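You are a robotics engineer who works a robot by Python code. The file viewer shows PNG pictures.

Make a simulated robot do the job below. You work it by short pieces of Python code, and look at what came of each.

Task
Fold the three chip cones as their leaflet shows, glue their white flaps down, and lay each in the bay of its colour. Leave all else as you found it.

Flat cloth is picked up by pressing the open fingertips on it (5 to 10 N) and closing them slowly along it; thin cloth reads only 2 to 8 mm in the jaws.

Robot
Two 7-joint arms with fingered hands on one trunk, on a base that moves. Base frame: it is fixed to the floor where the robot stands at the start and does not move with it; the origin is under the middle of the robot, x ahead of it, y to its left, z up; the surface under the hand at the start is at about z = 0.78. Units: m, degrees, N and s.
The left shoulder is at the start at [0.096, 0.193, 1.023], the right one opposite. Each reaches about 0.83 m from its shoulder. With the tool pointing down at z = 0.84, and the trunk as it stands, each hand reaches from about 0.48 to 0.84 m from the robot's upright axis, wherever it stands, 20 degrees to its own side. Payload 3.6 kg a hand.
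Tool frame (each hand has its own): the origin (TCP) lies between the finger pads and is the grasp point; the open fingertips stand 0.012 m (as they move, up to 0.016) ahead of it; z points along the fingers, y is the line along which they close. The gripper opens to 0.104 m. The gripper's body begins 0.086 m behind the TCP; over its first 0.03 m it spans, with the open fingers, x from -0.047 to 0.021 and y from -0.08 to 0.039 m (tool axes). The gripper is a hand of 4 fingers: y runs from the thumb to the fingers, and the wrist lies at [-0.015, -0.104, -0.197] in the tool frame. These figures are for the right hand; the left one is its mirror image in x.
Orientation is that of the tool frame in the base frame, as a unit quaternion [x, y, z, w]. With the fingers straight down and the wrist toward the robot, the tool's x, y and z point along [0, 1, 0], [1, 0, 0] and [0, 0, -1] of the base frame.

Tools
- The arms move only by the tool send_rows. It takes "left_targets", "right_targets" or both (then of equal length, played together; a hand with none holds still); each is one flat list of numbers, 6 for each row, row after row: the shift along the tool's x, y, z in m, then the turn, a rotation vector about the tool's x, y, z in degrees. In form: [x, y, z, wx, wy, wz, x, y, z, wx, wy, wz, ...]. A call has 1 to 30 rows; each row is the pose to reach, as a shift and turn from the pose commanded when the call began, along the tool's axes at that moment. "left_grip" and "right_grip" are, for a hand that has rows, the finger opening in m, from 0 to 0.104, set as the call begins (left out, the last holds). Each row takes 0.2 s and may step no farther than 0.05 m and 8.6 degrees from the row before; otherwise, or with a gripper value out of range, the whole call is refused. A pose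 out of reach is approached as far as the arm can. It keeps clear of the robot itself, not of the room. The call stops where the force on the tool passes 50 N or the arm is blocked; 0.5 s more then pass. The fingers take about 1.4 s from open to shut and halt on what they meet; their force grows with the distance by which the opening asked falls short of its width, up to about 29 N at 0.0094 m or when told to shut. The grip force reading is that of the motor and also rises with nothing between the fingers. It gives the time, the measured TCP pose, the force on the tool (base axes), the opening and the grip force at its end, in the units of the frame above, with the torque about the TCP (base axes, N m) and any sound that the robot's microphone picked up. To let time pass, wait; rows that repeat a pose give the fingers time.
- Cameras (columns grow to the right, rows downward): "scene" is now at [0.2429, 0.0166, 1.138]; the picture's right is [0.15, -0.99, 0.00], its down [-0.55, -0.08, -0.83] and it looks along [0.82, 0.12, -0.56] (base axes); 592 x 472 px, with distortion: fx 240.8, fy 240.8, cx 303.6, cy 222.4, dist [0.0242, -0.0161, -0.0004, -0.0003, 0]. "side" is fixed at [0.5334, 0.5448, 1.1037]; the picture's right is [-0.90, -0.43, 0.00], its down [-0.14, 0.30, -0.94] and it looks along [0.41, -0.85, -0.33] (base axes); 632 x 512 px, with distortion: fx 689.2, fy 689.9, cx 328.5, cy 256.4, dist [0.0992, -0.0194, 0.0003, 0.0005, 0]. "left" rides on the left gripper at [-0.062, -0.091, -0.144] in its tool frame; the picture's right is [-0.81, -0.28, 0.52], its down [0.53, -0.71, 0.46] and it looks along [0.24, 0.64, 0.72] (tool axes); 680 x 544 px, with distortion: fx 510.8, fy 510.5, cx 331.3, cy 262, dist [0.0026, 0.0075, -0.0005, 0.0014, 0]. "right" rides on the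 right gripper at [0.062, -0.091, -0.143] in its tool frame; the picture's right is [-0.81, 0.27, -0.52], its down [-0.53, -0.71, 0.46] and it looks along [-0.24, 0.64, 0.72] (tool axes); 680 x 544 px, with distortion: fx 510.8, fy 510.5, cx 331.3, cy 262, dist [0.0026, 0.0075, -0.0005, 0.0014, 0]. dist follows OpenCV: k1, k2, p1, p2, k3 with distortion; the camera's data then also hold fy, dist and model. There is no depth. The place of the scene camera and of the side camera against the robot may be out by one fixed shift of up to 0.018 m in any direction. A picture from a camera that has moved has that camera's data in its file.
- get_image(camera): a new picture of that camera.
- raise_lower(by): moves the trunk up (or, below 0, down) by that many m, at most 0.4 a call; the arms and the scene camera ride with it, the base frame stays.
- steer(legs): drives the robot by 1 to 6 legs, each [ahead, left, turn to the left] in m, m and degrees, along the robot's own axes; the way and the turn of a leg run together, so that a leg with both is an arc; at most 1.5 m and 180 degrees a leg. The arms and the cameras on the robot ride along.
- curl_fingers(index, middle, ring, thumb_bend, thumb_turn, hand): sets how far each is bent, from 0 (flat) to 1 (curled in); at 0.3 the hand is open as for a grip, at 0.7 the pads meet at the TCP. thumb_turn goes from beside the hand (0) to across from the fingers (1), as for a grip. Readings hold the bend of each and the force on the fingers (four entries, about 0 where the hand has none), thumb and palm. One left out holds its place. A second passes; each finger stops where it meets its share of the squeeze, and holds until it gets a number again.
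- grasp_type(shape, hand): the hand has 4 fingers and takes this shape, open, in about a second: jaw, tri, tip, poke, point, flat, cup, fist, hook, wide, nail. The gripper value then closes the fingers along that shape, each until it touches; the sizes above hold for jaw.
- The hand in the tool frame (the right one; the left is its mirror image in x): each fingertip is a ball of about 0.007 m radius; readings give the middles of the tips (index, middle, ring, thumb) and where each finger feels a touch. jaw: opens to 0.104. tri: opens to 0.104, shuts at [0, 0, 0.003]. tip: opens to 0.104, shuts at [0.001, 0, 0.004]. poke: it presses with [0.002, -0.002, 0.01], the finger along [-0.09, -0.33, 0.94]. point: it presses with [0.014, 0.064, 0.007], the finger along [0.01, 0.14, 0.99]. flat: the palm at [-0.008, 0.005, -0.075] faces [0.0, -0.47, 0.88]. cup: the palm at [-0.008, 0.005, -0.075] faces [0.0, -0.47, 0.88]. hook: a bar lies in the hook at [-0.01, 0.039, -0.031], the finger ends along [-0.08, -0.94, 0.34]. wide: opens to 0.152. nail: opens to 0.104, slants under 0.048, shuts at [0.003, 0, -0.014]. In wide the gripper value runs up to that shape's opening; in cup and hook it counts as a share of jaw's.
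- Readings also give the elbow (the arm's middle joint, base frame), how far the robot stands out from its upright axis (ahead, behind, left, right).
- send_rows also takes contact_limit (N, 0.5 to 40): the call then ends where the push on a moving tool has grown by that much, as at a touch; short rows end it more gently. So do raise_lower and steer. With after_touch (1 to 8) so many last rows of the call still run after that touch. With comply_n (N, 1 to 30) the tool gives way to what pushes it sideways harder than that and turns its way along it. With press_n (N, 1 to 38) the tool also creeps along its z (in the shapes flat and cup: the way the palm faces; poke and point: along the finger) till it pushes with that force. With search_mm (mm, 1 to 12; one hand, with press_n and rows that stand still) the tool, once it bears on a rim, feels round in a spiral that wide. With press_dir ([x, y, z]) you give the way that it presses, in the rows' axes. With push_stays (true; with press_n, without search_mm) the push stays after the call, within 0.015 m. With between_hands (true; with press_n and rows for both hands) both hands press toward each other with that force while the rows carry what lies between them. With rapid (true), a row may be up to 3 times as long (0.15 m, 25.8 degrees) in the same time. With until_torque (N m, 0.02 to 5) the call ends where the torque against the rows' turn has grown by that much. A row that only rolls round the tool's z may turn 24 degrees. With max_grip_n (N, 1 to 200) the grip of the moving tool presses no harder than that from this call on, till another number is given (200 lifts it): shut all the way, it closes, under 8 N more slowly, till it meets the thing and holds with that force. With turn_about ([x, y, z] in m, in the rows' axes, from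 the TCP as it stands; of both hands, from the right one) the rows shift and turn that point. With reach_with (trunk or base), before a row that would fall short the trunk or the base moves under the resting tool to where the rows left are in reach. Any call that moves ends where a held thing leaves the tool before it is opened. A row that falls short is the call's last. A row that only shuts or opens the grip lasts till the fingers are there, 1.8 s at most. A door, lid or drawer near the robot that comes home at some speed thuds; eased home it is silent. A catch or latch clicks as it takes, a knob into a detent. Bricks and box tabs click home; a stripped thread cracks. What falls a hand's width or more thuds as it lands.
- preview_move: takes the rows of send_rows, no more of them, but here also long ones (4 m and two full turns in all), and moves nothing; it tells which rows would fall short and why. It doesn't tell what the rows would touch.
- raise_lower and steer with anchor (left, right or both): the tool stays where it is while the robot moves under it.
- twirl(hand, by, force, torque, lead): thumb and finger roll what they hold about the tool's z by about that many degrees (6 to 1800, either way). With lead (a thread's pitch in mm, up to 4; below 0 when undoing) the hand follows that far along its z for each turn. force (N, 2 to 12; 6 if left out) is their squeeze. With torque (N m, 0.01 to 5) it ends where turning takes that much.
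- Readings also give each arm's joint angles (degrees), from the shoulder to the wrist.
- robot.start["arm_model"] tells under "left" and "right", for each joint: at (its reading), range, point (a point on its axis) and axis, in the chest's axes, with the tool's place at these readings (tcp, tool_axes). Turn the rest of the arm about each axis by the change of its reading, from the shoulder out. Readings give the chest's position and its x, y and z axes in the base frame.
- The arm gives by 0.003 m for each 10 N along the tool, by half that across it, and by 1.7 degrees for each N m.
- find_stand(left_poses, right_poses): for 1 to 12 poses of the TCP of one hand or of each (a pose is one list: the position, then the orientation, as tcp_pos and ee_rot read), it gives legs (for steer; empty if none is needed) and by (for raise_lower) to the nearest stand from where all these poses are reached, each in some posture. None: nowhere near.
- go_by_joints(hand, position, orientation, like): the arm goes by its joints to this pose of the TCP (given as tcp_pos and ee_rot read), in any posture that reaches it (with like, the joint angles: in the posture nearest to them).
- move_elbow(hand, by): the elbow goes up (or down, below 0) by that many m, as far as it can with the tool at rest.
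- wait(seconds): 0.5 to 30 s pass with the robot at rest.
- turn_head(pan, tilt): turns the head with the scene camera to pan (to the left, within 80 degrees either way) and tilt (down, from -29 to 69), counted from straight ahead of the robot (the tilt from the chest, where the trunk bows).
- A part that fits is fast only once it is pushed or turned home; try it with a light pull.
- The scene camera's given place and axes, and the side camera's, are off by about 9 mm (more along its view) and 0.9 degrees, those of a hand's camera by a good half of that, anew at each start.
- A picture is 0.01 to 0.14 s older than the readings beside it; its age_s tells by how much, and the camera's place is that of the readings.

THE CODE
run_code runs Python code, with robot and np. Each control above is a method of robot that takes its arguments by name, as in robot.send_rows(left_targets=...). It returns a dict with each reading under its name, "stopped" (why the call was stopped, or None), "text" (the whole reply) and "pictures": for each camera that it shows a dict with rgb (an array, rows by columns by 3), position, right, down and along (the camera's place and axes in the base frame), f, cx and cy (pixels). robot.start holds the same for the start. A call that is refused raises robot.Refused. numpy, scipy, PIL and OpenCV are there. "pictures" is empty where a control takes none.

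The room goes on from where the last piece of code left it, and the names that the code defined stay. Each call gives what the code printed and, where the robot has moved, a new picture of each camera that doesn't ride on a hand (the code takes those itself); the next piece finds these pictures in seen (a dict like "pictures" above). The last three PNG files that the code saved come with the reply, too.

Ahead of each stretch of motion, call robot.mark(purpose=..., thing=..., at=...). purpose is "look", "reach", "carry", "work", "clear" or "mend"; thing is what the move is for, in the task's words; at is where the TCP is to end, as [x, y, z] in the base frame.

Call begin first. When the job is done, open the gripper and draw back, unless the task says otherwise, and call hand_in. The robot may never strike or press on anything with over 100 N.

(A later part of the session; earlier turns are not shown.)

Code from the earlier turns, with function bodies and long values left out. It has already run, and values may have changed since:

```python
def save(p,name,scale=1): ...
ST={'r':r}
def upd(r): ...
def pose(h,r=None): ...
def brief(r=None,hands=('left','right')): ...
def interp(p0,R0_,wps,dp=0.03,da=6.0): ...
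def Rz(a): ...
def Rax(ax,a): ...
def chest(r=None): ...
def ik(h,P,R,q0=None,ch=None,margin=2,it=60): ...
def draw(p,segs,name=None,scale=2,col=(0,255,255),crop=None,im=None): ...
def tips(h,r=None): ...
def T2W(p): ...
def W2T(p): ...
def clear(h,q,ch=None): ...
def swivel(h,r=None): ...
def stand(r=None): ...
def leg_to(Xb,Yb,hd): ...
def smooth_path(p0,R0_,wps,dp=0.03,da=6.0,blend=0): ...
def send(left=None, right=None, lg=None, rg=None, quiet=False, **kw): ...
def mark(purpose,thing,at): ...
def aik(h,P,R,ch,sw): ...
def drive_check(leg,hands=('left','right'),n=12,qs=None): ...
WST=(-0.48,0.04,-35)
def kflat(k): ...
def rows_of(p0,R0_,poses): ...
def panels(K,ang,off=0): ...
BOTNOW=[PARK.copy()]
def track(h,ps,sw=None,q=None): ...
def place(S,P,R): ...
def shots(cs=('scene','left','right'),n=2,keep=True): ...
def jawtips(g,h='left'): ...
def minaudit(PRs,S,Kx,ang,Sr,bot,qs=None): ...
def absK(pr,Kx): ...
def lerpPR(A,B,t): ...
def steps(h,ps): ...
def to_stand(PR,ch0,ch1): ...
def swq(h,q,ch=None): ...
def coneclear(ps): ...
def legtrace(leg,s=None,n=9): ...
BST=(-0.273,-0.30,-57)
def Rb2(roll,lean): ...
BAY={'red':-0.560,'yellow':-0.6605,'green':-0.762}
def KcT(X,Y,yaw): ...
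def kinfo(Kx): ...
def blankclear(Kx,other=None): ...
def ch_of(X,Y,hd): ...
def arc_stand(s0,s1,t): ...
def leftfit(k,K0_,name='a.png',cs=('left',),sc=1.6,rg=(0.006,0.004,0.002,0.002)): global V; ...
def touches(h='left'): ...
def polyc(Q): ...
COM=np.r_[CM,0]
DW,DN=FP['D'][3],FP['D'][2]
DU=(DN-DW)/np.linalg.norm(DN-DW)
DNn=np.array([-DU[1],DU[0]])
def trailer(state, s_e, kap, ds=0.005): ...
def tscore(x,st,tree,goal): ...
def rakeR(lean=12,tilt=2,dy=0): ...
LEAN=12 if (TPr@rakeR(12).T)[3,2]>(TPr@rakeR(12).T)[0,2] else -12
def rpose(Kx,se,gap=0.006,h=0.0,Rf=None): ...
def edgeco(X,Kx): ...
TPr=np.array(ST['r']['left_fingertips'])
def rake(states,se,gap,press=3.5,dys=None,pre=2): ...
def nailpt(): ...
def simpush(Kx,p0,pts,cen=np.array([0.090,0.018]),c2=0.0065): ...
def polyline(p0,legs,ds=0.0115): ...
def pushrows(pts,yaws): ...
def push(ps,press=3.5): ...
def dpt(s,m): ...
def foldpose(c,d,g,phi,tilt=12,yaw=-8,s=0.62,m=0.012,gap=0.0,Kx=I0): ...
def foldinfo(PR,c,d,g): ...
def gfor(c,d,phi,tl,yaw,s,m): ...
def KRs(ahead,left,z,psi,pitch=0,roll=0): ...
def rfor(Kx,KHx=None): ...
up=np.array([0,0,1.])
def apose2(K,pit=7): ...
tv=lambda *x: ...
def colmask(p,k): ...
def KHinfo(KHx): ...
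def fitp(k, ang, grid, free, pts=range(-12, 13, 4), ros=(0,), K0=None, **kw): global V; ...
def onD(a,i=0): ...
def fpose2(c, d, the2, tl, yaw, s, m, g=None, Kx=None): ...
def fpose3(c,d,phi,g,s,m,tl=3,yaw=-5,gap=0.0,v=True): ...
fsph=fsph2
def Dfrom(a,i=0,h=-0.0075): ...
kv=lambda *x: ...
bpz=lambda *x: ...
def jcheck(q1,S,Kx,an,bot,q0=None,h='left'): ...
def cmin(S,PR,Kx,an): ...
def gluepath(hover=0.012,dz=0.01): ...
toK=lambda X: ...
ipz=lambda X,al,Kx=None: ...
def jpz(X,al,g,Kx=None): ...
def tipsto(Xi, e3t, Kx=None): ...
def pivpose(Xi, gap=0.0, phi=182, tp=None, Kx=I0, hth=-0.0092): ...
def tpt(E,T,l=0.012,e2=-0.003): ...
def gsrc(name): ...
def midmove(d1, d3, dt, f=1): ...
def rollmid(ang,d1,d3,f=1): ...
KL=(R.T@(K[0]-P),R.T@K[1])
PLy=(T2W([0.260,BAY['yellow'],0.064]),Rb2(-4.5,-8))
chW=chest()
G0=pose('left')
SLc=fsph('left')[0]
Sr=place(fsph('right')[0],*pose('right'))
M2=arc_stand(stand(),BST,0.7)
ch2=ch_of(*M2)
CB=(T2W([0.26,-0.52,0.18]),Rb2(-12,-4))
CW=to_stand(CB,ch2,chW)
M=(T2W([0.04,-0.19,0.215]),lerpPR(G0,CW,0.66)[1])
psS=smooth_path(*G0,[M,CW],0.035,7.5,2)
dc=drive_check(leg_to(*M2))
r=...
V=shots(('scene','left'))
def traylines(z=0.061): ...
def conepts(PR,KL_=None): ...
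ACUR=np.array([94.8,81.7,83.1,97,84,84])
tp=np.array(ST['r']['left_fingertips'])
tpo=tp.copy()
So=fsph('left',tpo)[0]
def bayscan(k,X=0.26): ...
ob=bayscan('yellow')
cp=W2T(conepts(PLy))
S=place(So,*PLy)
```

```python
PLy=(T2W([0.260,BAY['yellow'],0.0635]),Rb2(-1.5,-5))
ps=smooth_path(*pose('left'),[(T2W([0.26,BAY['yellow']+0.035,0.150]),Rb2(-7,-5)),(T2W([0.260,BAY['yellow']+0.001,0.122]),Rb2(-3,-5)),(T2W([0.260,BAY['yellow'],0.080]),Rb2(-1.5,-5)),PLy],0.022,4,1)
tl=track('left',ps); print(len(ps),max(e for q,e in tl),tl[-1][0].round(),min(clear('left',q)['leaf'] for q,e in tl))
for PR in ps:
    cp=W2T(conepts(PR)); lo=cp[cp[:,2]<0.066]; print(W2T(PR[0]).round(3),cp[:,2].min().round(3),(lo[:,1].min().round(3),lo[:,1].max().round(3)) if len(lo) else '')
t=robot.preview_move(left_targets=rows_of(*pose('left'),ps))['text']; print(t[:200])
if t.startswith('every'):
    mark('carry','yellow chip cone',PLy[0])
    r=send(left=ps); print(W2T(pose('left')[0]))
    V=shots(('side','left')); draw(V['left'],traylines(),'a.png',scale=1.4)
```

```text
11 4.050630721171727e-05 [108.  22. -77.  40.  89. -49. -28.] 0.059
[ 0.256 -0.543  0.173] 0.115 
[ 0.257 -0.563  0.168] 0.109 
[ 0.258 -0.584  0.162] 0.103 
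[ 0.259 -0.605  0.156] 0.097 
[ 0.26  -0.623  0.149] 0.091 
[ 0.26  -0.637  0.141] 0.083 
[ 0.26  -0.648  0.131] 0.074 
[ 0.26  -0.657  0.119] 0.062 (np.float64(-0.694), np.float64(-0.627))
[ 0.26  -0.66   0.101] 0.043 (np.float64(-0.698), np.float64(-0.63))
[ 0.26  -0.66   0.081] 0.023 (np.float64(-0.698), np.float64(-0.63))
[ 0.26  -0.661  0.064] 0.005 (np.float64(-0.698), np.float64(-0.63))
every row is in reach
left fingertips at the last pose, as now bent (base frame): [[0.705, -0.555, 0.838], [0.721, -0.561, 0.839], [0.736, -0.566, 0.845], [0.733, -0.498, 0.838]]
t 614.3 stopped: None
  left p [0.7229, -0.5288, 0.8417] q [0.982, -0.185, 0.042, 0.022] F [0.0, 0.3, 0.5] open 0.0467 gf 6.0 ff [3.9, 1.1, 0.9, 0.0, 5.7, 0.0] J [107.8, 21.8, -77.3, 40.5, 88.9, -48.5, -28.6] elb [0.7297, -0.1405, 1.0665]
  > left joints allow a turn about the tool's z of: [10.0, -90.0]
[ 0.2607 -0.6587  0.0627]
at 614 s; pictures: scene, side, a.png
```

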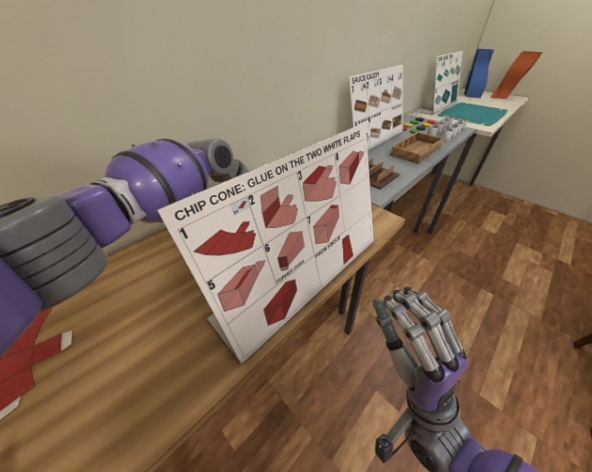

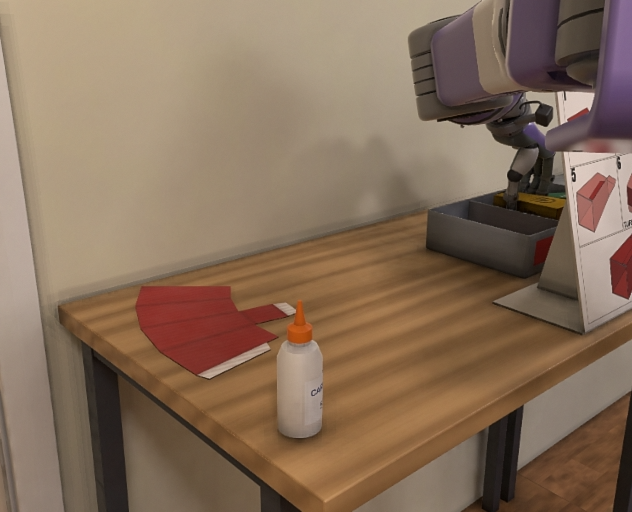

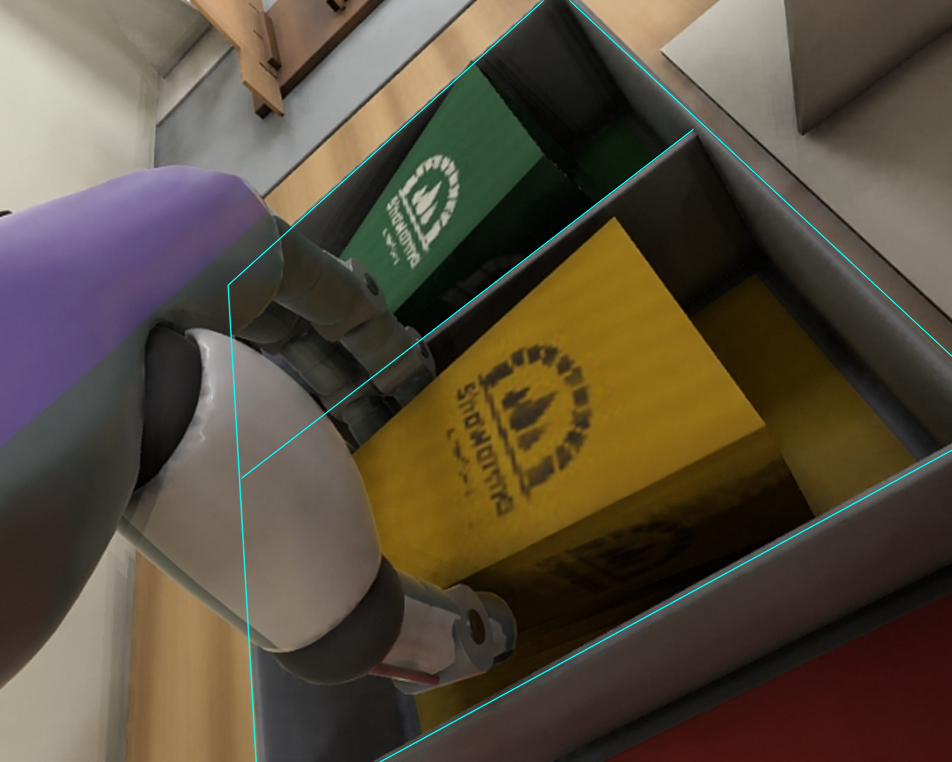

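```python
Kr=kflat('red'); print(kinfo(Kr))
G1=0.070; TP1=np.array(jawtips(G1)); NL=np.array([-0.001,0.0035,0.0077])
def backR(lean=6,tilt=3): return np.array([[0,1,0],[1,0,0],[0,0,-1.]]).T@Rax([1,0,0],lean*np.sign(LEAN))@Rax([0,1,0],tilt)
print((TP1@backR().T).round(4),(TPr@rakeR(LEAN).T).round(4),TPr)
def s1pose(Kx,e2=0.002,gap=0.0,h=0.0):
    R_=Kx[1]@backR(); return Kx[0]+Kx[1]@np.array([-gap,e2,h-0.0005])-R_@((TP1[0]+TP1[1])/2+NL),R_
P,R=pose('left'); U=(T2W([0.265,-0.63,0.125]),Rb2(-4,-3))
A1=s1pose(Kr,gap=0.014,h=0.012)
w=[(P,R),(P,R),(P+[0,0,0.004],R)]+smooth_path(P+[0,0,0.004],R,[(P+[0,0,0.03],R),U],0.02,4,1)
w2=smooth_path(*w[-2],[U,(T2W([0.30,-0.40,0.12]),lerpPR(U,A1,0.5)[1]),(T2W([0.32,-0.10,0.085]),A1[1]),s1pose(Kr,gap=0.012,h=0.035),A1],0.045,7,1)
pa=w[:-1]+w2; tl=track('left',pa); S70=fsph('left',TP1)[0]
print(len(pa),steps('left',pa),max(e for q,e in tl),[q.round().astype(int).tolist() for q,e in tl[::5]],tl[-1][0].round(),swq('left',tl[-1][0]))
print(minaudit(pa[6:],S70,None,None,None,BOTNOW[0],[q for q,e in tl[6:]]))
# the push itself
k0=kinfo(Kr); st=[(*k0[2],k0[1])]
for i in range(12):
    x,y,yw=st[-1]; d=np.radians(yw+0.9); st.append((x+0.01*np.cos(d),y+0.01*np.sin(d),yw+1.7))
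print(np.round(st[-1],3),[min(blankclear(KcT(*s_))[k] for s_ in st) for k in('wall','bottle','foot')])
p1=[s1pose(KcT(*s_)) for s_ in st]; t1=track('left',p1,q=tl[-1][0]); print(t1[-1],minaudit(p1,S70,None,None,None,BOTNOW[0],[q for q,e in t1]))
print(robot.preview_move(left_targets=rows_of(*pose('left'),pa[-30:]))['text'][:200])
```

```text
(array([ 0.3185, -0.0331]), -100.3, array([ 0.3235, -0.1035]))
[[ 0.041  -0.0056 -0.0116]
 [ 0.0411  0.0114 -0.0112]
 [ 0.0426  0.0281 -0.0064]
 [-0.0434  0.0003 -0.0014]] [[ 0.0216  0.0255 -0.0111]
 [ 0.0068  0.0347 -0.0111]
 [-0.0057  0.0445 -0.0069]
 [-0.0173 -0.031   0.0049]] [[-0.0061  0.0345  0.0038]
 [ 0.0113  0.035   0.0043]
 [ 0.0272  0.0363  0.0003]
 [-0.0006 -0.0357  0.0026]]
25 (np.float64(0.043), np.float64(1.2)) 0.00025230575807386283 [[108, 22, -77, 41, 89, -48, -28], [111, 27, -77, 48, 89, -52, -24], [108, 53, -75, 77, 93, -56, -23], [100, 82, -73, 92, 108, -58, -44], [94, 103, -82, 85, 129, -62, -82]] [  96.  103.  -99.   65.  146.  -67. -110.] 123
{'table': 0.014, 'wall': 0.077, 'leaf': 0.104, 'tray': 0.036, 'bottle': 0.146}
[  0.323  -0.223 -79.9  ] [0.013, 0.095, 0.156]
(array([ 83.8154, 106.5303, -86.7884,  99.906 , 125.9694, -33.0832, -60.8043]), np.float64(2.2536105195587842e-05)) {'table': 0.002, 'wall': 0.08, 'leaf': 0.33, 'tray': 0.32, 'bottle': 0.102}
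every row is in reach
left fingertips at the last pose, as now bent (base frame): [[1.007, 0.062, 0.805], [1.022, 0.054, 0.807], [1.035, 0.045, 0.81], [1.044, 0.112, 0.813]]
at 614 s; pictures: scene, side
```

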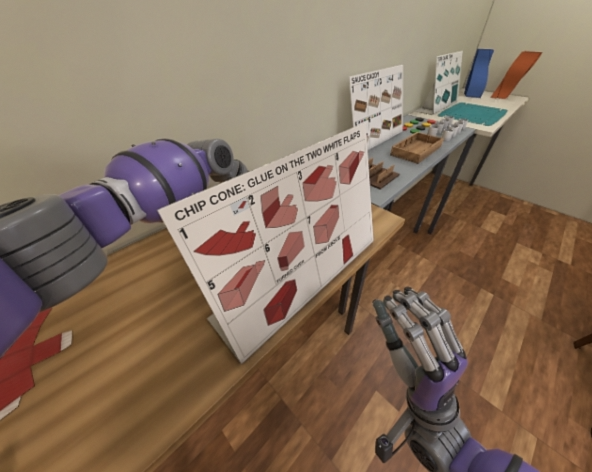

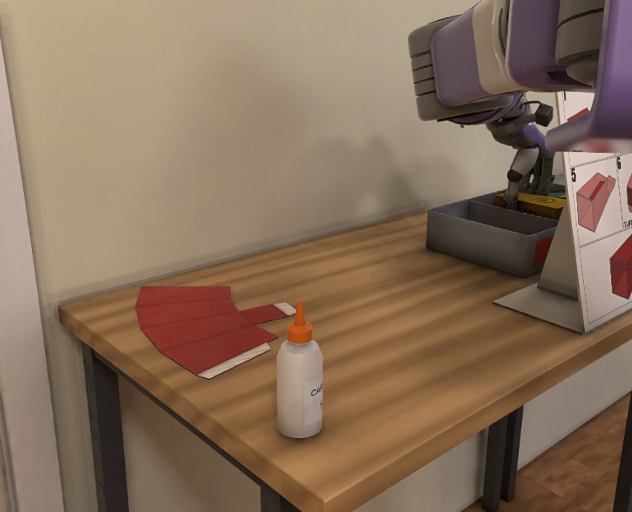

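```python
print([j['range'] for j in robot.start['arm_model']['left']['joints']] if 'joints' in robot.start['arm_model']['left'] else robot.start['arm_model']['left'].keys())
K1=KcT(*st[-1]); S56=fsph('left',TPr)[0]
def r2pose(Kx,se,gap=0.0,h=0.0,dy=0):
    # index nail at the free edge of D
    R_=Kx[1]@rakeR(LEAN,5,dy); p=DW+DU*se+DNn*gap
    return Kx[0]+Kx[1]@np.array([*p,h-0.0005])-R_@(TPr[0]+np.array([-0.003,0.0028,0.008])),R_
print(DW,DU,DNn)
for se in (0.05,0.06,0.07,0.08):
    p=DW+DU*se; f=-DNn; print(se,p.round(4),'h',[round(float((p-c)[0]*f[1]-(p-c)[1]*f[0]),4) for c in (COM[:2],np.array([0.09,0.018]))])
B2=r2pose(K1,0.068,0.010,0.010)
tp_=smooth_path(*p1[-1],[(p1[-1][0]+up*0.02,p1[-1][1]),r2pose(K1,0.068,0.0,0.035),B2],0.03,8,1); t2=track('left',tp_,q=t1[-1][0]); print(len(tp_),[q.round().astype(int).tolist() for q,e in t2[::3]],t2[-1],minaudit(tp_,S56,None,None,None,BOTNOW[0],[q for q,e in t2]))
s2=[st[-1]]
while s2[-1][0]>0.026:
    x,y,yw=s2[-1]; d=np.radians(yw+240+0.8); s2.append((x+0.01*np.cos(d),y+0.01*np.sin(d),yw+1.65))
print(len(s2),np.round(s2[-1],3),[min(blankclear(KcT(*s_))[k] for s_ in s2) for k in('wall','bottle','foot')])
p2=[r2pose(KcT(*s_),0.068) for s_ in s2]; t3=track('left',p2,q=t2[-1][0]); print([q.round().astype(int).tolist() for q,e in t3[::5]],t3[-1],max(e for q,e in t3),minaudit(p2,S56,None,None,None,BOTNOW[0],[q for q,e in t3]))
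for PR in (A1,p1[-1],B2,p2[15],p2[-1]):
    print([(sw,[q.round().astype(int).tolist() for q,mg in aik('left',*PR,chest(),sw) if mg>2 and q[5]<0][:1]) for sw in (30,60,90)])
```

```text
dict_keys(['at', 'range', 'point', 'axis', 'slides', 'tcp', 'tool_axes'])
[0.0395 0.156 ] [ 0.8665 -0.4991] [0.4991 0.8665]
0.05 [0.0828 0.1311] h [0.0441, 0.0627]
0.06 [0.0915 0.1261] h [0.0341, 0.0527]
0.07 [0.1002 0.1211] h [0.0241, 0.0427]
0.08 [0.1088 0.1161] h [0.0141, 0.0327]
10 [[83, 108, -83, 101, 123, -34, -56], [73, 102, -68, 99, 98, -35, -12], [73, 90, -57, 93, 75, -52, 23], [78, 77, -55, 80, 64, -63, 35]] (array([ 77.6973,  76.5827, -54.8803,  79.6095,  63.8442, -62.6231,  35.1248]), np.float64(1.22416813907154e-05)) {'table': 0.013, 'wall': -0.005, 'leaf': 0.256, 'tray': 0.248, 'bottle': 0.112}
32 [  0.025  -0.252 -28.75 ] [0.023, 0.045, 0.045]
[[76, 78, -56, 82, 64, -61, 38], [71, 87, -58, 98, 60, -61, 58], [68, 94, -61, 112, 56, -63, 77], [66, 98, -63, 124, 52, -68, 95], [66, 99, -65, 135, 49, -76, 112], [65, 94, -65, 142, 50, -87, 127], [53, 80, -50, 142, 55, -105, 138]] (array([  49.2714,   75.6198,  -44.9245,  142.    ,   55.1003, -110.474 ,  140.1776]), np.float64(0.041968162510371096)) 0.041968162510371096 {'table': 0.003, 'wall': 0.005, 'leaf': 0.128, 'tray': 0.207, 'bottle': 0.061}
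[(30, [[24, 52, 60, 65, 64, -112, -99]]), (60, [[1, 61, 54, 65, 90, -96, -95]]), (90, [[-29, 70, 56, 65, 115, -80, -98]])]
[(30, [[23, 36, 50, 100, 61, -101, -57]]), (60, [[0, 51, 46, 100, 79, -79, -49]]), (90, [[-32, 66, 53, 100, 98, -55, -48]])]
[(30, [[54, 42, 15, 80, 24, -90, 7]]), (60, [[52, 60, -7, 80, 45, -79, 23]]), (90, [[78, 77, -55, 80, 64, -63, 35]])]
[(30, [[25, 29, 30, 124, 13, -111, 35]]), (60, [[9, 52, 24, 124, 33, -100, 61]]), (90, [[-18, 75, 33, 124, 47, -83, 82]])]
[(30, []), (60, []), (90, [])]
at 614 s; pictures: none, as the robot has not moved
```

```python
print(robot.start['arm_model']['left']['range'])
print(gsrc('clear')); print(gsrc('env') or ''); print(gsrc('spheres'))
Sp=place(S56,*B2); X=W2T(Sp[:,:3]); i=np.argsort(-(X[:,0]+Sp[:,3]))[:4]; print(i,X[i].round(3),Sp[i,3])
for t in (0.3,0.36,0.42,0.5):
    s=arc_stand(WST,BST,t); ch=ch_of(*s); print(t,s.round(3))
    for PR in (A1,p1[-1],B2,p2[15],p2[-1]):
        print('  ',[(sw,[(q.round().astype(int).tolist(),clear('left',q,ch)['wall']) for q,mg in aik('left',*PR,ch,sw) if mg>2 and q[5]<0][:1]) for sw in (45,75)])
```

```text
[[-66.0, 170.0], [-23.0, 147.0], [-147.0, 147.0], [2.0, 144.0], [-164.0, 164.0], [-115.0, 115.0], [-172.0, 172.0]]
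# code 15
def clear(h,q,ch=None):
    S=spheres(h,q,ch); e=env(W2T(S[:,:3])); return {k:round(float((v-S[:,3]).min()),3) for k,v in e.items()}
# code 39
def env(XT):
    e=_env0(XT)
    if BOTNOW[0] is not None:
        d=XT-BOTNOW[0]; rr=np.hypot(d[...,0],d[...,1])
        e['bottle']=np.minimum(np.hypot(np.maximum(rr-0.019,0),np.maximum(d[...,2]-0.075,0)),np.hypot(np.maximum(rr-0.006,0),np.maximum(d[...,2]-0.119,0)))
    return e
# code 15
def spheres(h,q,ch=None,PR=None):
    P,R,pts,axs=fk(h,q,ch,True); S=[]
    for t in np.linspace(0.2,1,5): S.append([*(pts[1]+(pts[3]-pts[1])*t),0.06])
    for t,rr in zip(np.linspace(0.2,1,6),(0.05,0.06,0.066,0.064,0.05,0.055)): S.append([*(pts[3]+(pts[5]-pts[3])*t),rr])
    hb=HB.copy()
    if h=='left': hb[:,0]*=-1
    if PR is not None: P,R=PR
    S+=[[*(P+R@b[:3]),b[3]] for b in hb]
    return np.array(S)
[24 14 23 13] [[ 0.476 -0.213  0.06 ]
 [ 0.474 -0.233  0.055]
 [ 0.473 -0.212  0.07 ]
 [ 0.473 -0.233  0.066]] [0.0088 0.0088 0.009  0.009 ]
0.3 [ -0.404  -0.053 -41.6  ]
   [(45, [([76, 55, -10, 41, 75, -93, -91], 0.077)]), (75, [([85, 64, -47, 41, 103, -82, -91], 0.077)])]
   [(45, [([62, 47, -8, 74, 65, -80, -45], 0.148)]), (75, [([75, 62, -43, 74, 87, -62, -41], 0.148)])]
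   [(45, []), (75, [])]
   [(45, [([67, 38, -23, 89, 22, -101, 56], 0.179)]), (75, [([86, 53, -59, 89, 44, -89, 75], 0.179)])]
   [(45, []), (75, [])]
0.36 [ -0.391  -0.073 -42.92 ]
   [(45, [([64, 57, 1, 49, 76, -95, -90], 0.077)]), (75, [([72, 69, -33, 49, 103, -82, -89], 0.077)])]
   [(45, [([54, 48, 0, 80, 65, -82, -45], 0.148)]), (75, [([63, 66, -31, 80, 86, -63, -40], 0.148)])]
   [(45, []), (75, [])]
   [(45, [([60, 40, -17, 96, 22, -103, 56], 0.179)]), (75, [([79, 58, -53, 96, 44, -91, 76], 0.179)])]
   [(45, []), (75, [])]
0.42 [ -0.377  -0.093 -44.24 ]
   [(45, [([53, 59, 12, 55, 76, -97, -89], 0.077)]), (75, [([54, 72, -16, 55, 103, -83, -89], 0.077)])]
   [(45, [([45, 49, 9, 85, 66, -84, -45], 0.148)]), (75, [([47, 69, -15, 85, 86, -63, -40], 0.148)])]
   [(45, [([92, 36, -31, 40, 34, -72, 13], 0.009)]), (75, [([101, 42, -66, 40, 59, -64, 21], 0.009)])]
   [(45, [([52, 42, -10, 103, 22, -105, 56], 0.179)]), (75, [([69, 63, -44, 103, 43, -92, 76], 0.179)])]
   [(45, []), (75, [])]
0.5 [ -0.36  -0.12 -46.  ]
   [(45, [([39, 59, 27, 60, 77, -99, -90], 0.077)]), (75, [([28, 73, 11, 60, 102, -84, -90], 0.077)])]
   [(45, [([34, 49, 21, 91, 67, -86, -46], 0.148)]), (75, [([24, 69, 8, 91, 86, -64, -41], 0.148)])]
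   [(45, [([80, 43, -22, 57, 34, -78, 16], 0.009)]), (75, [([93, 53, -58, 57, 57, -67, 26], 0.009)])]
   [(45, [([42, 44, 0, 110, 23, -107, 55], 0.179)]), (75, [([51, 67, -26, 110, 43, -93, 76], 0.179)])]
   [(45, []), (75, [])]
at 614 s; pictures: none, as the robot has not moved
```

```python
st=[(*k0[2],k0[1])]
for i in range(15):
    x,y,yw=st[-1]; d=np.radians(yw+0.25); st.append((x+0.0103*np.cos(d),y+0.0103*np.sin(d),yw+0.5))
print(np.round(st[-1],3)); K1=KcT(*st[-1]); p1=[s1pose(KcT(*s_),0.015) for s_ in st]; A1=s1pose(Kr,0.015,gap=0.014,h=0.012)
s2=[st[-1]]
while s2[-1][0]>0.027:
    x,y,yw=s2[-1]; d=np.radians(yw+240+1); s2.append((x+0.01*np.cos(d),y+0.01*np.sin(d),yw+1.95))
print(len(s2),np.round(s2[-1],3),[min(blankclear(KcT(*s_))[k] for s_ in s2) for k in('wall','bottle','foot')])
B2=r2pose(K1,0.074,0.010,0.010); p2=[r2pose(KcT(*s_),0.074,dy=-38*i/(len(s2)-1)) for i,s_ in enumerate(s2)]
print(minaudit([B2]+p2,S56,None,None,None,BOTNOW[0]))
for t in (0.42,0.48,0.54):
    s=arc_stand(WST,BST,t); ch=ch_of(*s); print(t,s.round(3))
    for PR in (A1,p1[-1],B2,p2[15],p2[-1]):
        print('  ',[(sw,[(q.round().astype(int).tolist(),min(v for k,v in clear('left',q,ch).items() if k in('wall','leaf','bottle'))) for q,mg in aik('left',*PR,ch,sw) if mg>2 and q[5]<0][:1]) for sw in (45,75)])
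```

```text
[  0.306  -0.257 -92.8  ]
31 [  0.019  -0.239 -34.3  ] [0.032, 0.042, 0.065]
{'table': 0.003, 'wall': 0.018, 'leaf': 0.205, 'tray': 0.198, 'bottle': 0.066}
0.42 [ -0.377  -0.093 -44.24 ]
   [(45, [([60, 59, 6, 48, 76, -96, -92], 0.064)]), (75, [([65, 71, -26, 48, 103, -83, -92], 0.064)])]
   [(45, [([59, 49, -3, 72, 71, -85, -60], 0.06)]), (75, [([70, 65, -37, 72, 94, -68, -57], 0.109)])]
   [(45, [([94, 31, -34, 39, 38, -70, 4], 0.031)]), (75, [([103, 37, -68, 39, 63, -62, 11], 0.031)])]
   [(45, [([50, 43, -7, 104, 30, -95, 31], 0.002)]), (75, [([65, 64, -39, 104, 47, -80, 50], 0.059)])]
   [(45, []), (75, [([51, 65, -39, 138, 37, -100, 85], 0.056)])]
0.48 [ -0.364  -0.113 -45.56 ]
   [(45, [([49, 60, 18, 53, 76, -98, -92], 0.064)]), (75, [([46, 73, -7, 53, 103, -84, -92], 0.064)])]
   [(45, [([50, 50, 6, 77, 71, -87, -60], 0.056)]), (75, [([55, 68, -22, 77, 94, -68, -57], 0.107)])]
   [(45, [([85, 37, -28, 53, 37, -75, 7], 0.031)]), (75, [([98, 46, -64, 53, 60, -65, 17], 0.031)])]
   [(45, [([42, 44, 1, 109, 30, -96, 30], -0.003)]), (75, [([51, 67, -25, 109, 46, -81, 50], 0.057)])]
   [(45, []), (75, [])]
0.54 [ -0.352  -0.134 -46.88 ]
   [(45, [([38, 61, 29, 56, 76, -100, -93], 0.064)]), (75, [([26, 73, 13, 56, 103, -85, -93], 0.064)])]
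   [(45, [([41, 51, 15, 82, 72, -89, -60], 0.05)]), (75, [([38, 69, -5, 82, 93, -69, -57], 0.105)])]
   [(45, [([77, 42, -22, 64, 37, -79, 9], 0.029)]), (75, [([92, 54, -58, 64, 59, -67, 20], 0.031)])]
   [(45, [([34, 44, 9, 114, 31, -97, 28], -0.007)]), (75, [([34, 68, -9, 114, 46, -81, 49], 0.056)])]
   [(45, []), (75, [])]
at 614 s; pictures: none, as the robot has not moved
```

```python
def follow(ps,q,chs=None):
    out=[]
    for i,(P_,R_) in enumerate(ps):
        ch=chs[i] if isinstance(chs,list) else (chs or chest())
        q,e,a_=ik('left',P_,R_,q,ch); c=clear('left',q,ch); out.append((q.copy(),e,min(c['leaf'],c['wall']),c['bottle']))
    return out
def rep(nm,o,ch=None): print(nm,o[-1][0].round().astype(int).tolist(),'sw',swq('left',o[-1][0],ch),'err',round(max(x[1] for x in o),4),'leaf/wall',min(x[2] for x in o),'bottle',min(x[3] for x in o)); return o[-1][0]
P,R=pose('left')
w=[(P,R),(P,R),(P+[0,0,0.004],R)]+smooth_path(P+[0,0,0.004],R,[(P+[0,0,0.03],R),U],0.02,4,1)
w2=smooth_path(*w[-2],[U,(T2W([0.30,-0.40,0.12]),lerpPR(U,A1,0.5)[1]),(T2W([0.325,-0.10,0.085]),A1[1]),s1pose(Kr,0.015,gap=0.012,h=0.035),A1],0.045,7,1); pa=w[:-1]+w2
q=rep('to red',follow(pa,np.array(ST['r']['left_joint angles'])))
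q=rep('push1',follow(p1,q))
tp_=smooth_path(*p1[-1],[(p1[-1][0]+up*0.02,p1[-1][1]),r2pose(K1,0.074,0.0,0.035),B2],0.03,8,1); q=rep('over',follow(tp_,q))
for n in (16,19):
    q2=rep('push2a',follow(p2[:n],q))
    chs=[ch_of(*arc_stand(stand(),WST,u)) for u in np.linspace(0.05,1,20)]
    q3=rep('anchor',follow([p2[n-1]]*20,q2,chs),chs[-1])
    q4=rep('push2b',follow(p2[n:],q3,chs[-1]),chs[-1])
```

```text
to red [95, 100, -98, 60, 147, -68, -111] sw 123 err 0.0002 leaf/wall 0.059 bottle 0.146
push1 [91, 99, -87, 91, 127, -45, -72] sw 114 err 0.0 leaf/wall 0.067 bottle 0.136
over [94, 73, -73, 82, 67, -59, 29] sw 93 err 0.0 leaf/wall 0.031 bottle 0.133
push2a [84, 100, -81, 124, 51, -56, 67] sw 111 err 0.0 leaf/wall 0.039 bottle 0.112
anchor [106, 19, -74, 33, 57, -64, 29] sw 75 err 0.0001 leaf/wall 0.177 bottle 0.067
push2b [98, 36, -78, 93, 46, -88, 77] sw 78 err 0.0 leaf/wall 0.188 bottle 0.062
push2a [84, 103, -83, 131, 47, -57, 75] sw 114 err 0.0 leaf/wall 0.039 bottle 0.105
anchor [103, 28, -76, 55, 53, -70, 43] sw 78 err 0.0 leaf/wall 0.21 bottle 0.065
push2b [98, 36, -78, 93, 46, -88, 77] sw 78 err 0.0 leaf/wall 0.221 bottle 0.062
at 614 s; pictures: none, as the robot has not moved
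```

```python
mark('clear','yellow chip cone',U[0])
r=send(left=w,lg=0.055); print(r['text'][-260:])
V=shots(('side','left')); save(V['left'],'left.png',1.5)
```

```text
t 617.7 stopped: None
  left p [0.7359, -0.5054, 0.9048] q [0.983, -0.179, 0.018, 0.04] F [-0.6, 1.0, -0.1] open 0.055 gf 0.0 ff [0.0, 0.0, 0.1, 0.0, 0.1, 0.0] J [110.7, 32.0, -74.7, 55.7, 88.3, -53.1, -21.1] elb [0.7743, -0.1098, 1.0826]
  > left joints allow a turn about the tool's z of: [20.0, -110.0]
: [-0.36, 0.176]
robot x, y, heading: [0.3485, 0.1259, -71.8]
stands out: [0.788, 0.27, 0.404, 0.431]
chest position: [0.3648, 0.0674, 1.1372]
chest axes: [[0.2683, -0.8141, -0.5151], [0.9498, 0.313, 0.0], [0.1612, -0.4892, 0.8571]]
head pan, tilt: [4.9, 39.9]
at 618 s; pictures: scene, side, left.png
```

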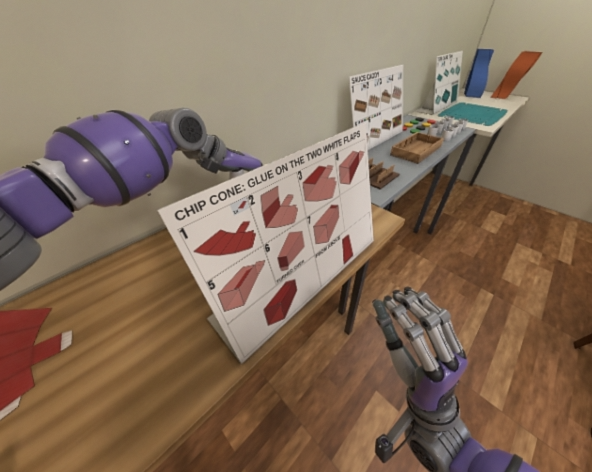

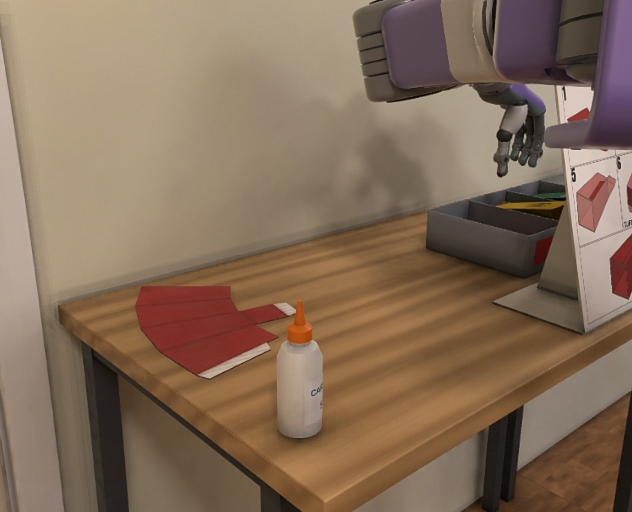

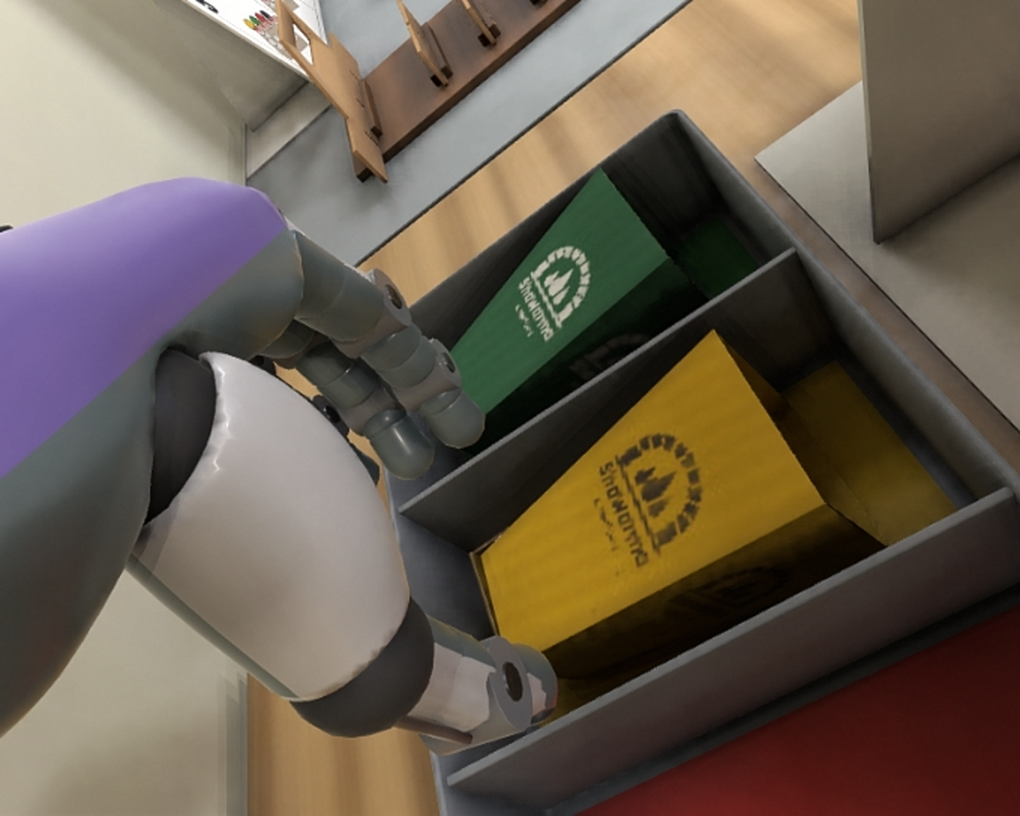

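```python
pa=smooth_path(*pose('left'),[(T2W([0.30,-0.40,0.12]),lerpPR(U,A1,0.5)[1]),(T2W([0.325,-0.10,0.085]),A1[1]),s1pose(Kr,0.015,gap=0.012,h=0.035),A1],0.045,7,1)
q=rep('to red',follow(pa,np.array(ST['r']['left_joint angles']))); print(steps('left',pa),len(pa))
mark('reach','red chip cone',A1[0])
r=send(left=pa,lg=G1,max_grip_n=20); print(r['left_fingertips'],swivel('left'))
K=leftfit('red',Kr,cs=('left','side','scene')); print(kinfo(Kr))
```

```text
to red [93, 100, -97, 60, 147, -68, -111] sw 123 err 0.0 leaf/wall 0.064 bottle 0.144
(np.float64(0.043), np.float64(1.3)) 17
t 621.6 stopped: None
  left p [1.0434, 0.0785, 0.8146] q [0.96, -0.272, 0.041, -0.043] F [0.0, 0.2, -0.2] open 0.0703 gf 0.1 ff [0.0, 0.1, 0.0, 0.0, 0.0, 0.0] J [96.5, 100.4, -99.3, 59.5, 145.9, -68.9, -111.1] elb [0.8434, 0.2338, 1.1395]
  > left joints allow a turn about the tool's z of: [80.0, -100.0]
[[-0.0059, 0.0419, 0.0038], [0.011, 0.0427, 0.0048], [0.0269, 0.0426, 0.0002], [-0.001, -0.0431, 0.003]] 123
fit [82, 48, 31] inl 0.91 ang {'C': 0.0, 'D': 0.0, 'A': 0.0, 'F': 0.0, 'E': 0.0, 'T': 0.0} sd [0.1 0.2 0.1]
(array([ 0.3175, -0.0353]), -100.1, array([ 0.3227, -0.1056])) Z 0.0026 tips [[-0.0206, 0.0071, 0.0243], [-0.0198, 0.0241, 0.0241], [-0.0192, 0.0397, 0.0295], [-0.105, 0.0123, 0.034]]
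(array([ 0.3185, -0.0331]), -100.3, array([ 0.3235, -0.1035]))
at 622 s; pictures: scene, side, a.png
```

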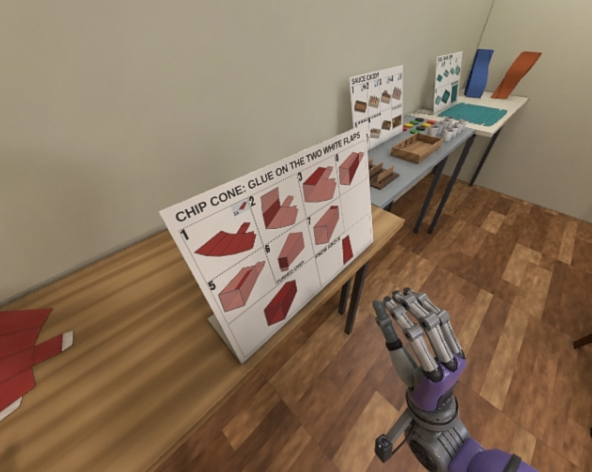

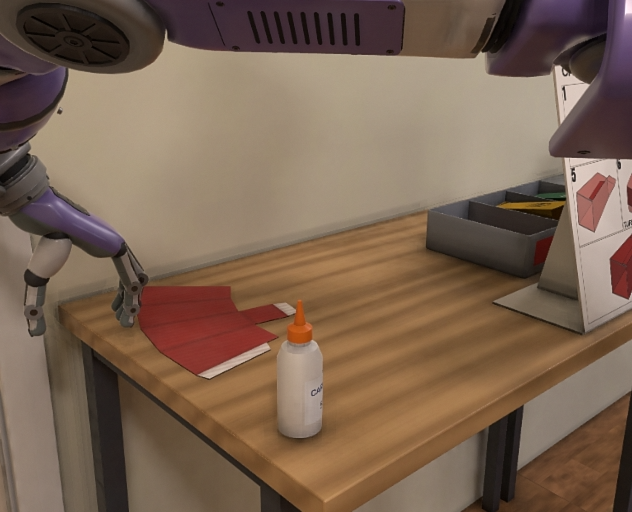

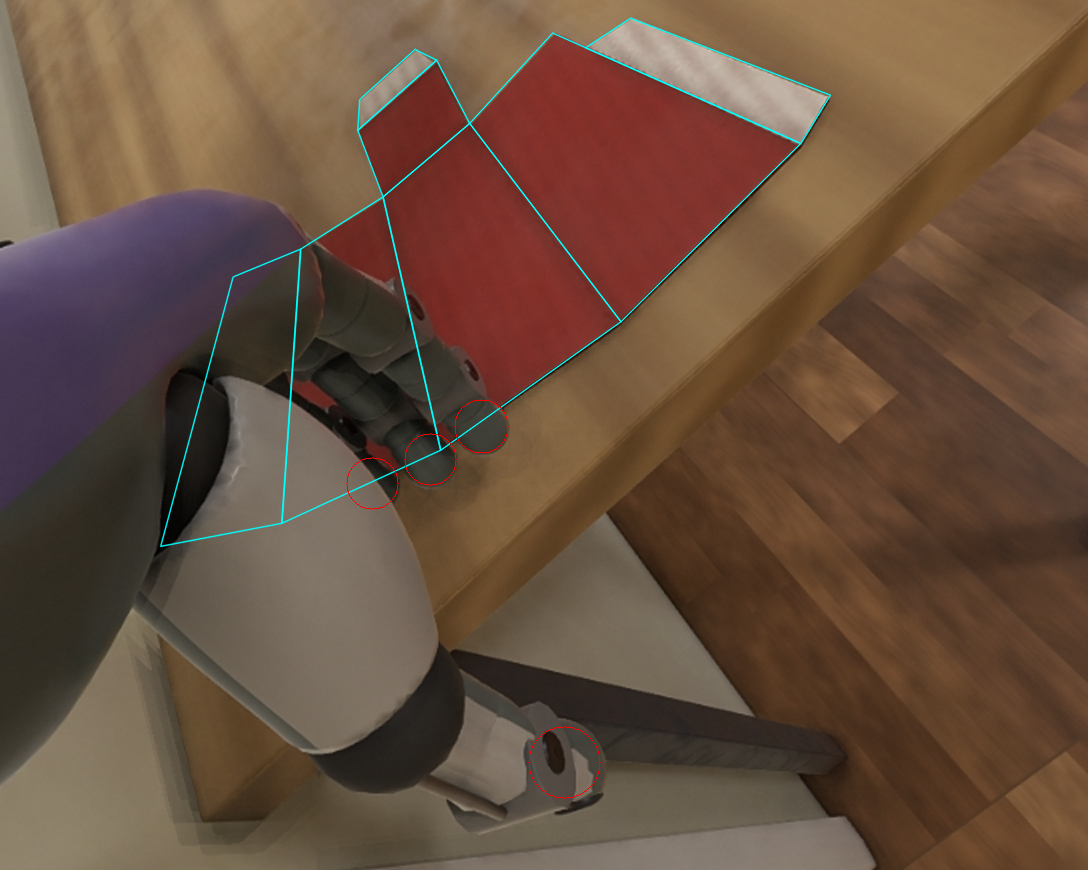

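```python
TP1=np.array(ST['r']['left_fingertips'])
ps=interp(*pose('left'),[s1pose(K,0.015,0.009,0.005),s1pose(K,0.015,0.007,-0.005)],0.004,3)
mark('reach','red chip cone',s1pose(K,0.015,0.007,0)[0])
r=send(left=ps,contact_limit=2); print(toK(tips('left')),W2T(tips('left'))); touches()
```

```text
t 623.5 stopped: stopped in row 7 (left hand): the force on the tool changed by as much as was asked; the commanded pose now lies on the row's line, as far along as the tool got
  left p [1.0383, 0.0699, 0.7964] q [0.96, -0.272, 0.041, -0.044] F [0.1, 0.3, 0.9] open 0.0705 gf 0.1 ff [0.9, 0.1, 0.0, 0.0, 0.0, 0.0] J [95.8, 99.1, -101.7, 60.5, 148.1, -65.6, -112.0] elb [0.8458, 0.2301, 1.1332]
  > left joints allow a turn about the tool's z of: [80.0, -90.0]
  > stopped in row 7 (left hand): the force on the tool changed by as much as was asked; the commanded pose now lies on the row's line, as far along as the tool got
[[-0.0106  0.0073  0.007 ]
 [-0.0097  0.0242  0.0069]
 [-0.0092  0.0399  0.0123]
 [-0.095   0.0126  0.0172]] [[ 0.3264 -0.0261  0.0088]
 [ 0.3429 -0.03    0.0087]
 [ 0.3582 -0.0332  0.0141]
 [ 0.3464  0.056   0.019 ]]
  0 F 0.9 rel tool [-0.0039  0.0029  0.0086] rel K [ 0.0019 -0.0034 -0.0091] at K [-0.0087  0.0039 -0.002 ]
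at 623 s; pictures: scene, side
```

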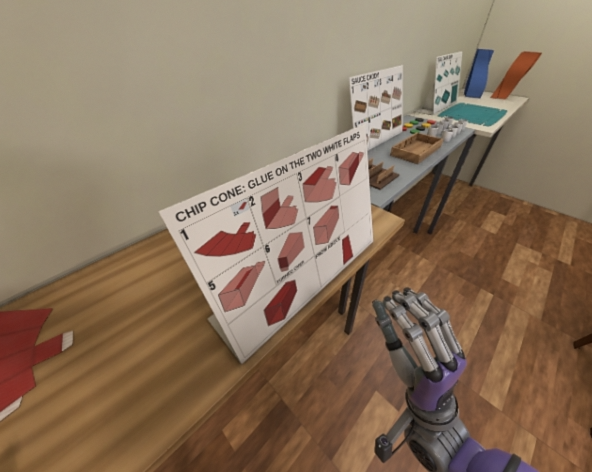

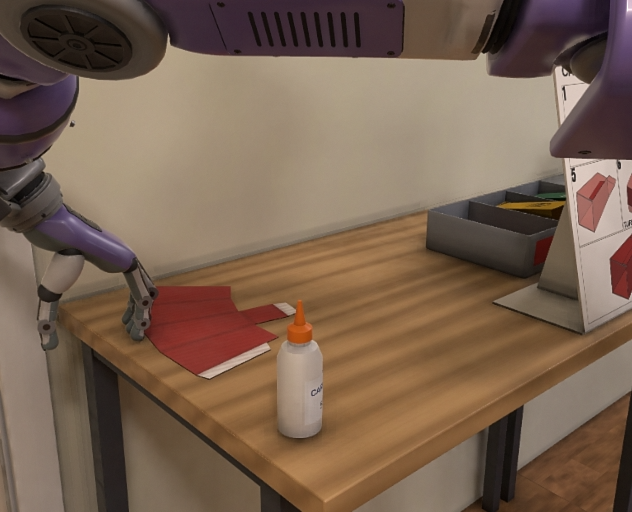

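```python
k0=kinfo(K); st=[(*k0[2],k0[1])]
for i in range(13):
    x,y,yw=st[-1]; d=np.radians(yw+0.28); st.append((x+0.0118*np.cos(d),y+0.0118*np.sin(d),yw+0.56))
z=pose('left')[0][2]
def lvl(PR,z): P_=PR[0].copy(); P_[2]=z; return P_,PR[1]
p1=[lvl(s1pose(KcT(*s_),0.015),z) for s_ in st]; print(np.round(st[-1],3))
mark('carry','red chip cone',p1[-1][0])
r=push([pose('left')]+p1[:7]); touches()
K=leftfit('red',KcT(*st[6]),cs=('left','side','scene'),rg=(0.015,0.01,0.005,0.002,0.002)); print(np.round(st[6],4))
```

```text
[  0.305  -0.258 -92.82 ]
t 625.6 stopped: None
  left p [0.9922, 0.0054, 0.7962] q [0.969, -0.239, 0.034, -0.044] F [0.7, 0.1, 3.4] open 0.0707 gf 0.0 ff [3.4, 0.0, 0.0, 0.0, 0.0, 0.1] J [93.8, 101.1, -95.4, 78.3, 139.7, -53.6, -93.9] elb [0.8404, 0.2354, 1.1443]
  > left joints allow a turn about the tool's z of: [110.0, -50.0]
  0 F 3.4 rel tool [-0.0036  0.0036  0.0078] rel K [ 0.003  -0.0031 -0.0083] at K [ 0.0719  0.0008 -0.0015]
fit [77, 18, 62] inl 0.97 ang {'C': 0.0, 'D': 0.0, 'A': 0.0, 'F': 0.0, 'E': 0.0, 'T': 0.0} sd [0.1 0.2 0.2]
(array([ 0.3029, -0.1072]), -93.4, array([ 0.3164, -0.1764])) Z 0.0038 tips [[-0.0038, 0.006, 0.0044], [-0.0022, 0.0231, 0.0044], [-0.0009, 0.0387, 0.0098], [-0.088, 0.0156, 0.014]]
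[  0.3123  -0.1756 -96.74  ]
at 626 s; pictures: scene, side, a.png
```

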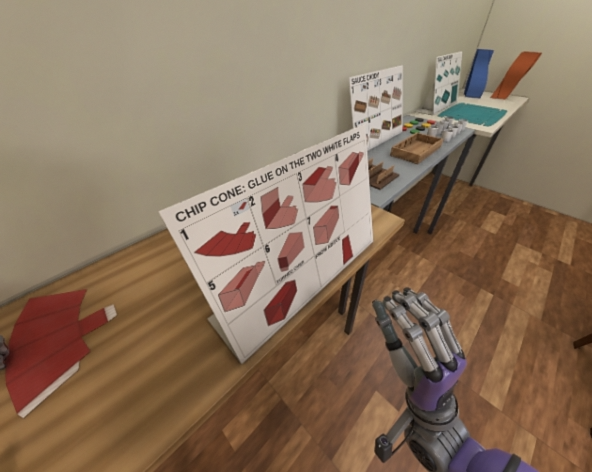

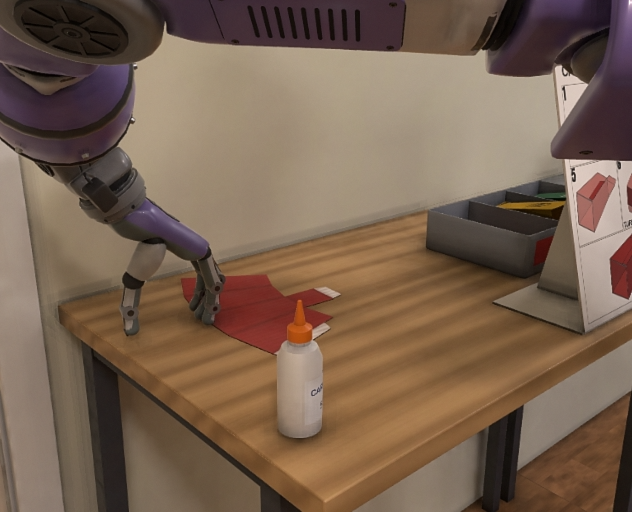

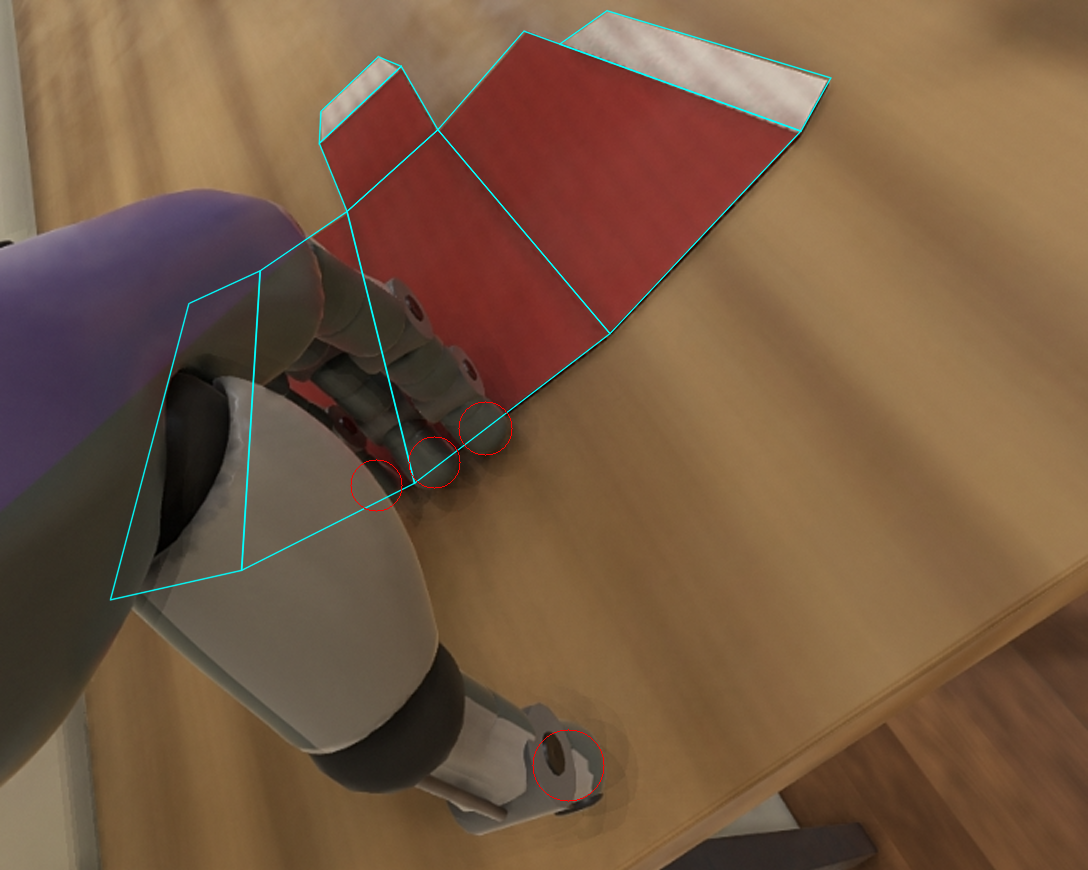

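```python
def sim2(state,n0,pts,edge,mu=0.3,c2=0.0065,cen=COM[:2]):
    # quasi-static push with a nail that may slide along the edge; edge=(point,outward normal) in the cone frame
    x=np.array(state[:2],float); y=state[2]; cur=np.array(n0[:2],float); ep,en=edge; out=[]
    for q_ in pts:
        stp=(np.array(q_)-cur)/8
        for t in range(8):
            cur=cur+stp; Rm=Rz(y)[:2,:2]; p=Rm.T@(cur-x)+COM[:2]; pen=-(p-ep)@en
            if pen<=0: continue
            v=Rm.T@stp; vn=-(v@en); v=v*min(1,pen/vn) if vn>1e-9 else -en*pen
            r_=p-cen; rp=np.array([-r_[1],r_[0]]); A_=np.eye(2)+np.outer(rp,rp)/c2; f=np.linalg.solve(A_,v); tt=np.array([-en[1],en[0]]); fn=-(f@en); ft=f@tt
            if fn<=0 or abs(ft)>mu*fn: f=-en+mu*np.sign(ft)*tt; f=f*(-(v@en))/(-(A_@f)@en)
            w_=rp@f/c2; d=COM[:2]-cen; x=x+Rm@(f+w_*np.array([-d[1],d[0]])); y+=np.degrees(w_)
        out.append((*x,y,*(Rz(y)[:2,:2].T@(cur-x)+COM[:2])))
    return np.array(out)
def nail1(): P,R=pose('left'); return P+R@(np.array(ST['r']['left_fingertips'][0])+np.array([-0.001,0.0036,0.0078]))
kk=kinfo(K); s0=(*kk[2],kk[1]); n0=W2T(nail1()); pk=toK(nail1()); print(pk); EB=(np.array([pk[0],0]),np.array([-1.,0]))
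for legs in ([(0.083,-97,-97)],[(0.02,-20,-20),(0.08,-104,-104)],[(0.012,-20,-20),(0.012,-45,-45),(0.074,-104,-106)],[(0.022,-15,-15),(0.08,-108,-108)]):
    pts=polyline(n0,legs,0.012); 
    for mu in (0.25,0.5):
        sm=sim2(s0,n0,pts,EB,mu); e=sm[-1]; print(legs,mu,e.round(3),minaudit([r2pose(KcT(*e[:3]),0.074,0.010,0.0)],S56,None,None,None,None)['wall'],min(blankclear(KcT(*s_[:3]))['wall'] for s_ in sm))
```

```text
[-0.001   0.0052 -0.0014]
[(0.083, -97, -97)] 0.25 [  0.317  -0.257 -84.359  -0.001   0.005] 0.004 0.022
[(0.083, -97, -97)] 0.5 [  0.317  -0.257 -84.359  -0.001   0.005] 0.004 0.022
[(0.02, -20, -20), (0.08, -104, -104)] 0.25 [  0.303  -0.26  -90.182  -0.001   0.022] 0.02 0.02
[(0.02, -20, -20), (0.08, -104, -104)] 0.5 [  0.305  -0.26  -90.266  -0.001   0.02 ] 0.018 0.019
[(0.012, -20, -20), (0.012, -45, -45), (0.074, -104, -106)] 0.25 [  0.304  -0.26  -90.931  -0.001   0.021] 0.019 0.019
[(0.012, -20, -20), (0.012, -45, -45), (0.074, -104, -106)] 0.5 [  0.308  -0.26  -91.159  -0.001   0.017] 0.015 0.016
[(0.022, -15, -15), (0.08, -108, -108)] 0.25 [  0.298  -0.258 -88.949  -0.001   0.025] 0.024 0.021
[(0.022, -15, -15), (0.08, -108, -108)] 0.5 [  0.3    -0.258 -89.029  -0.001   0.023] 0.022 0.019
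at 626 s; pictures: none, as the robot has not moved
```

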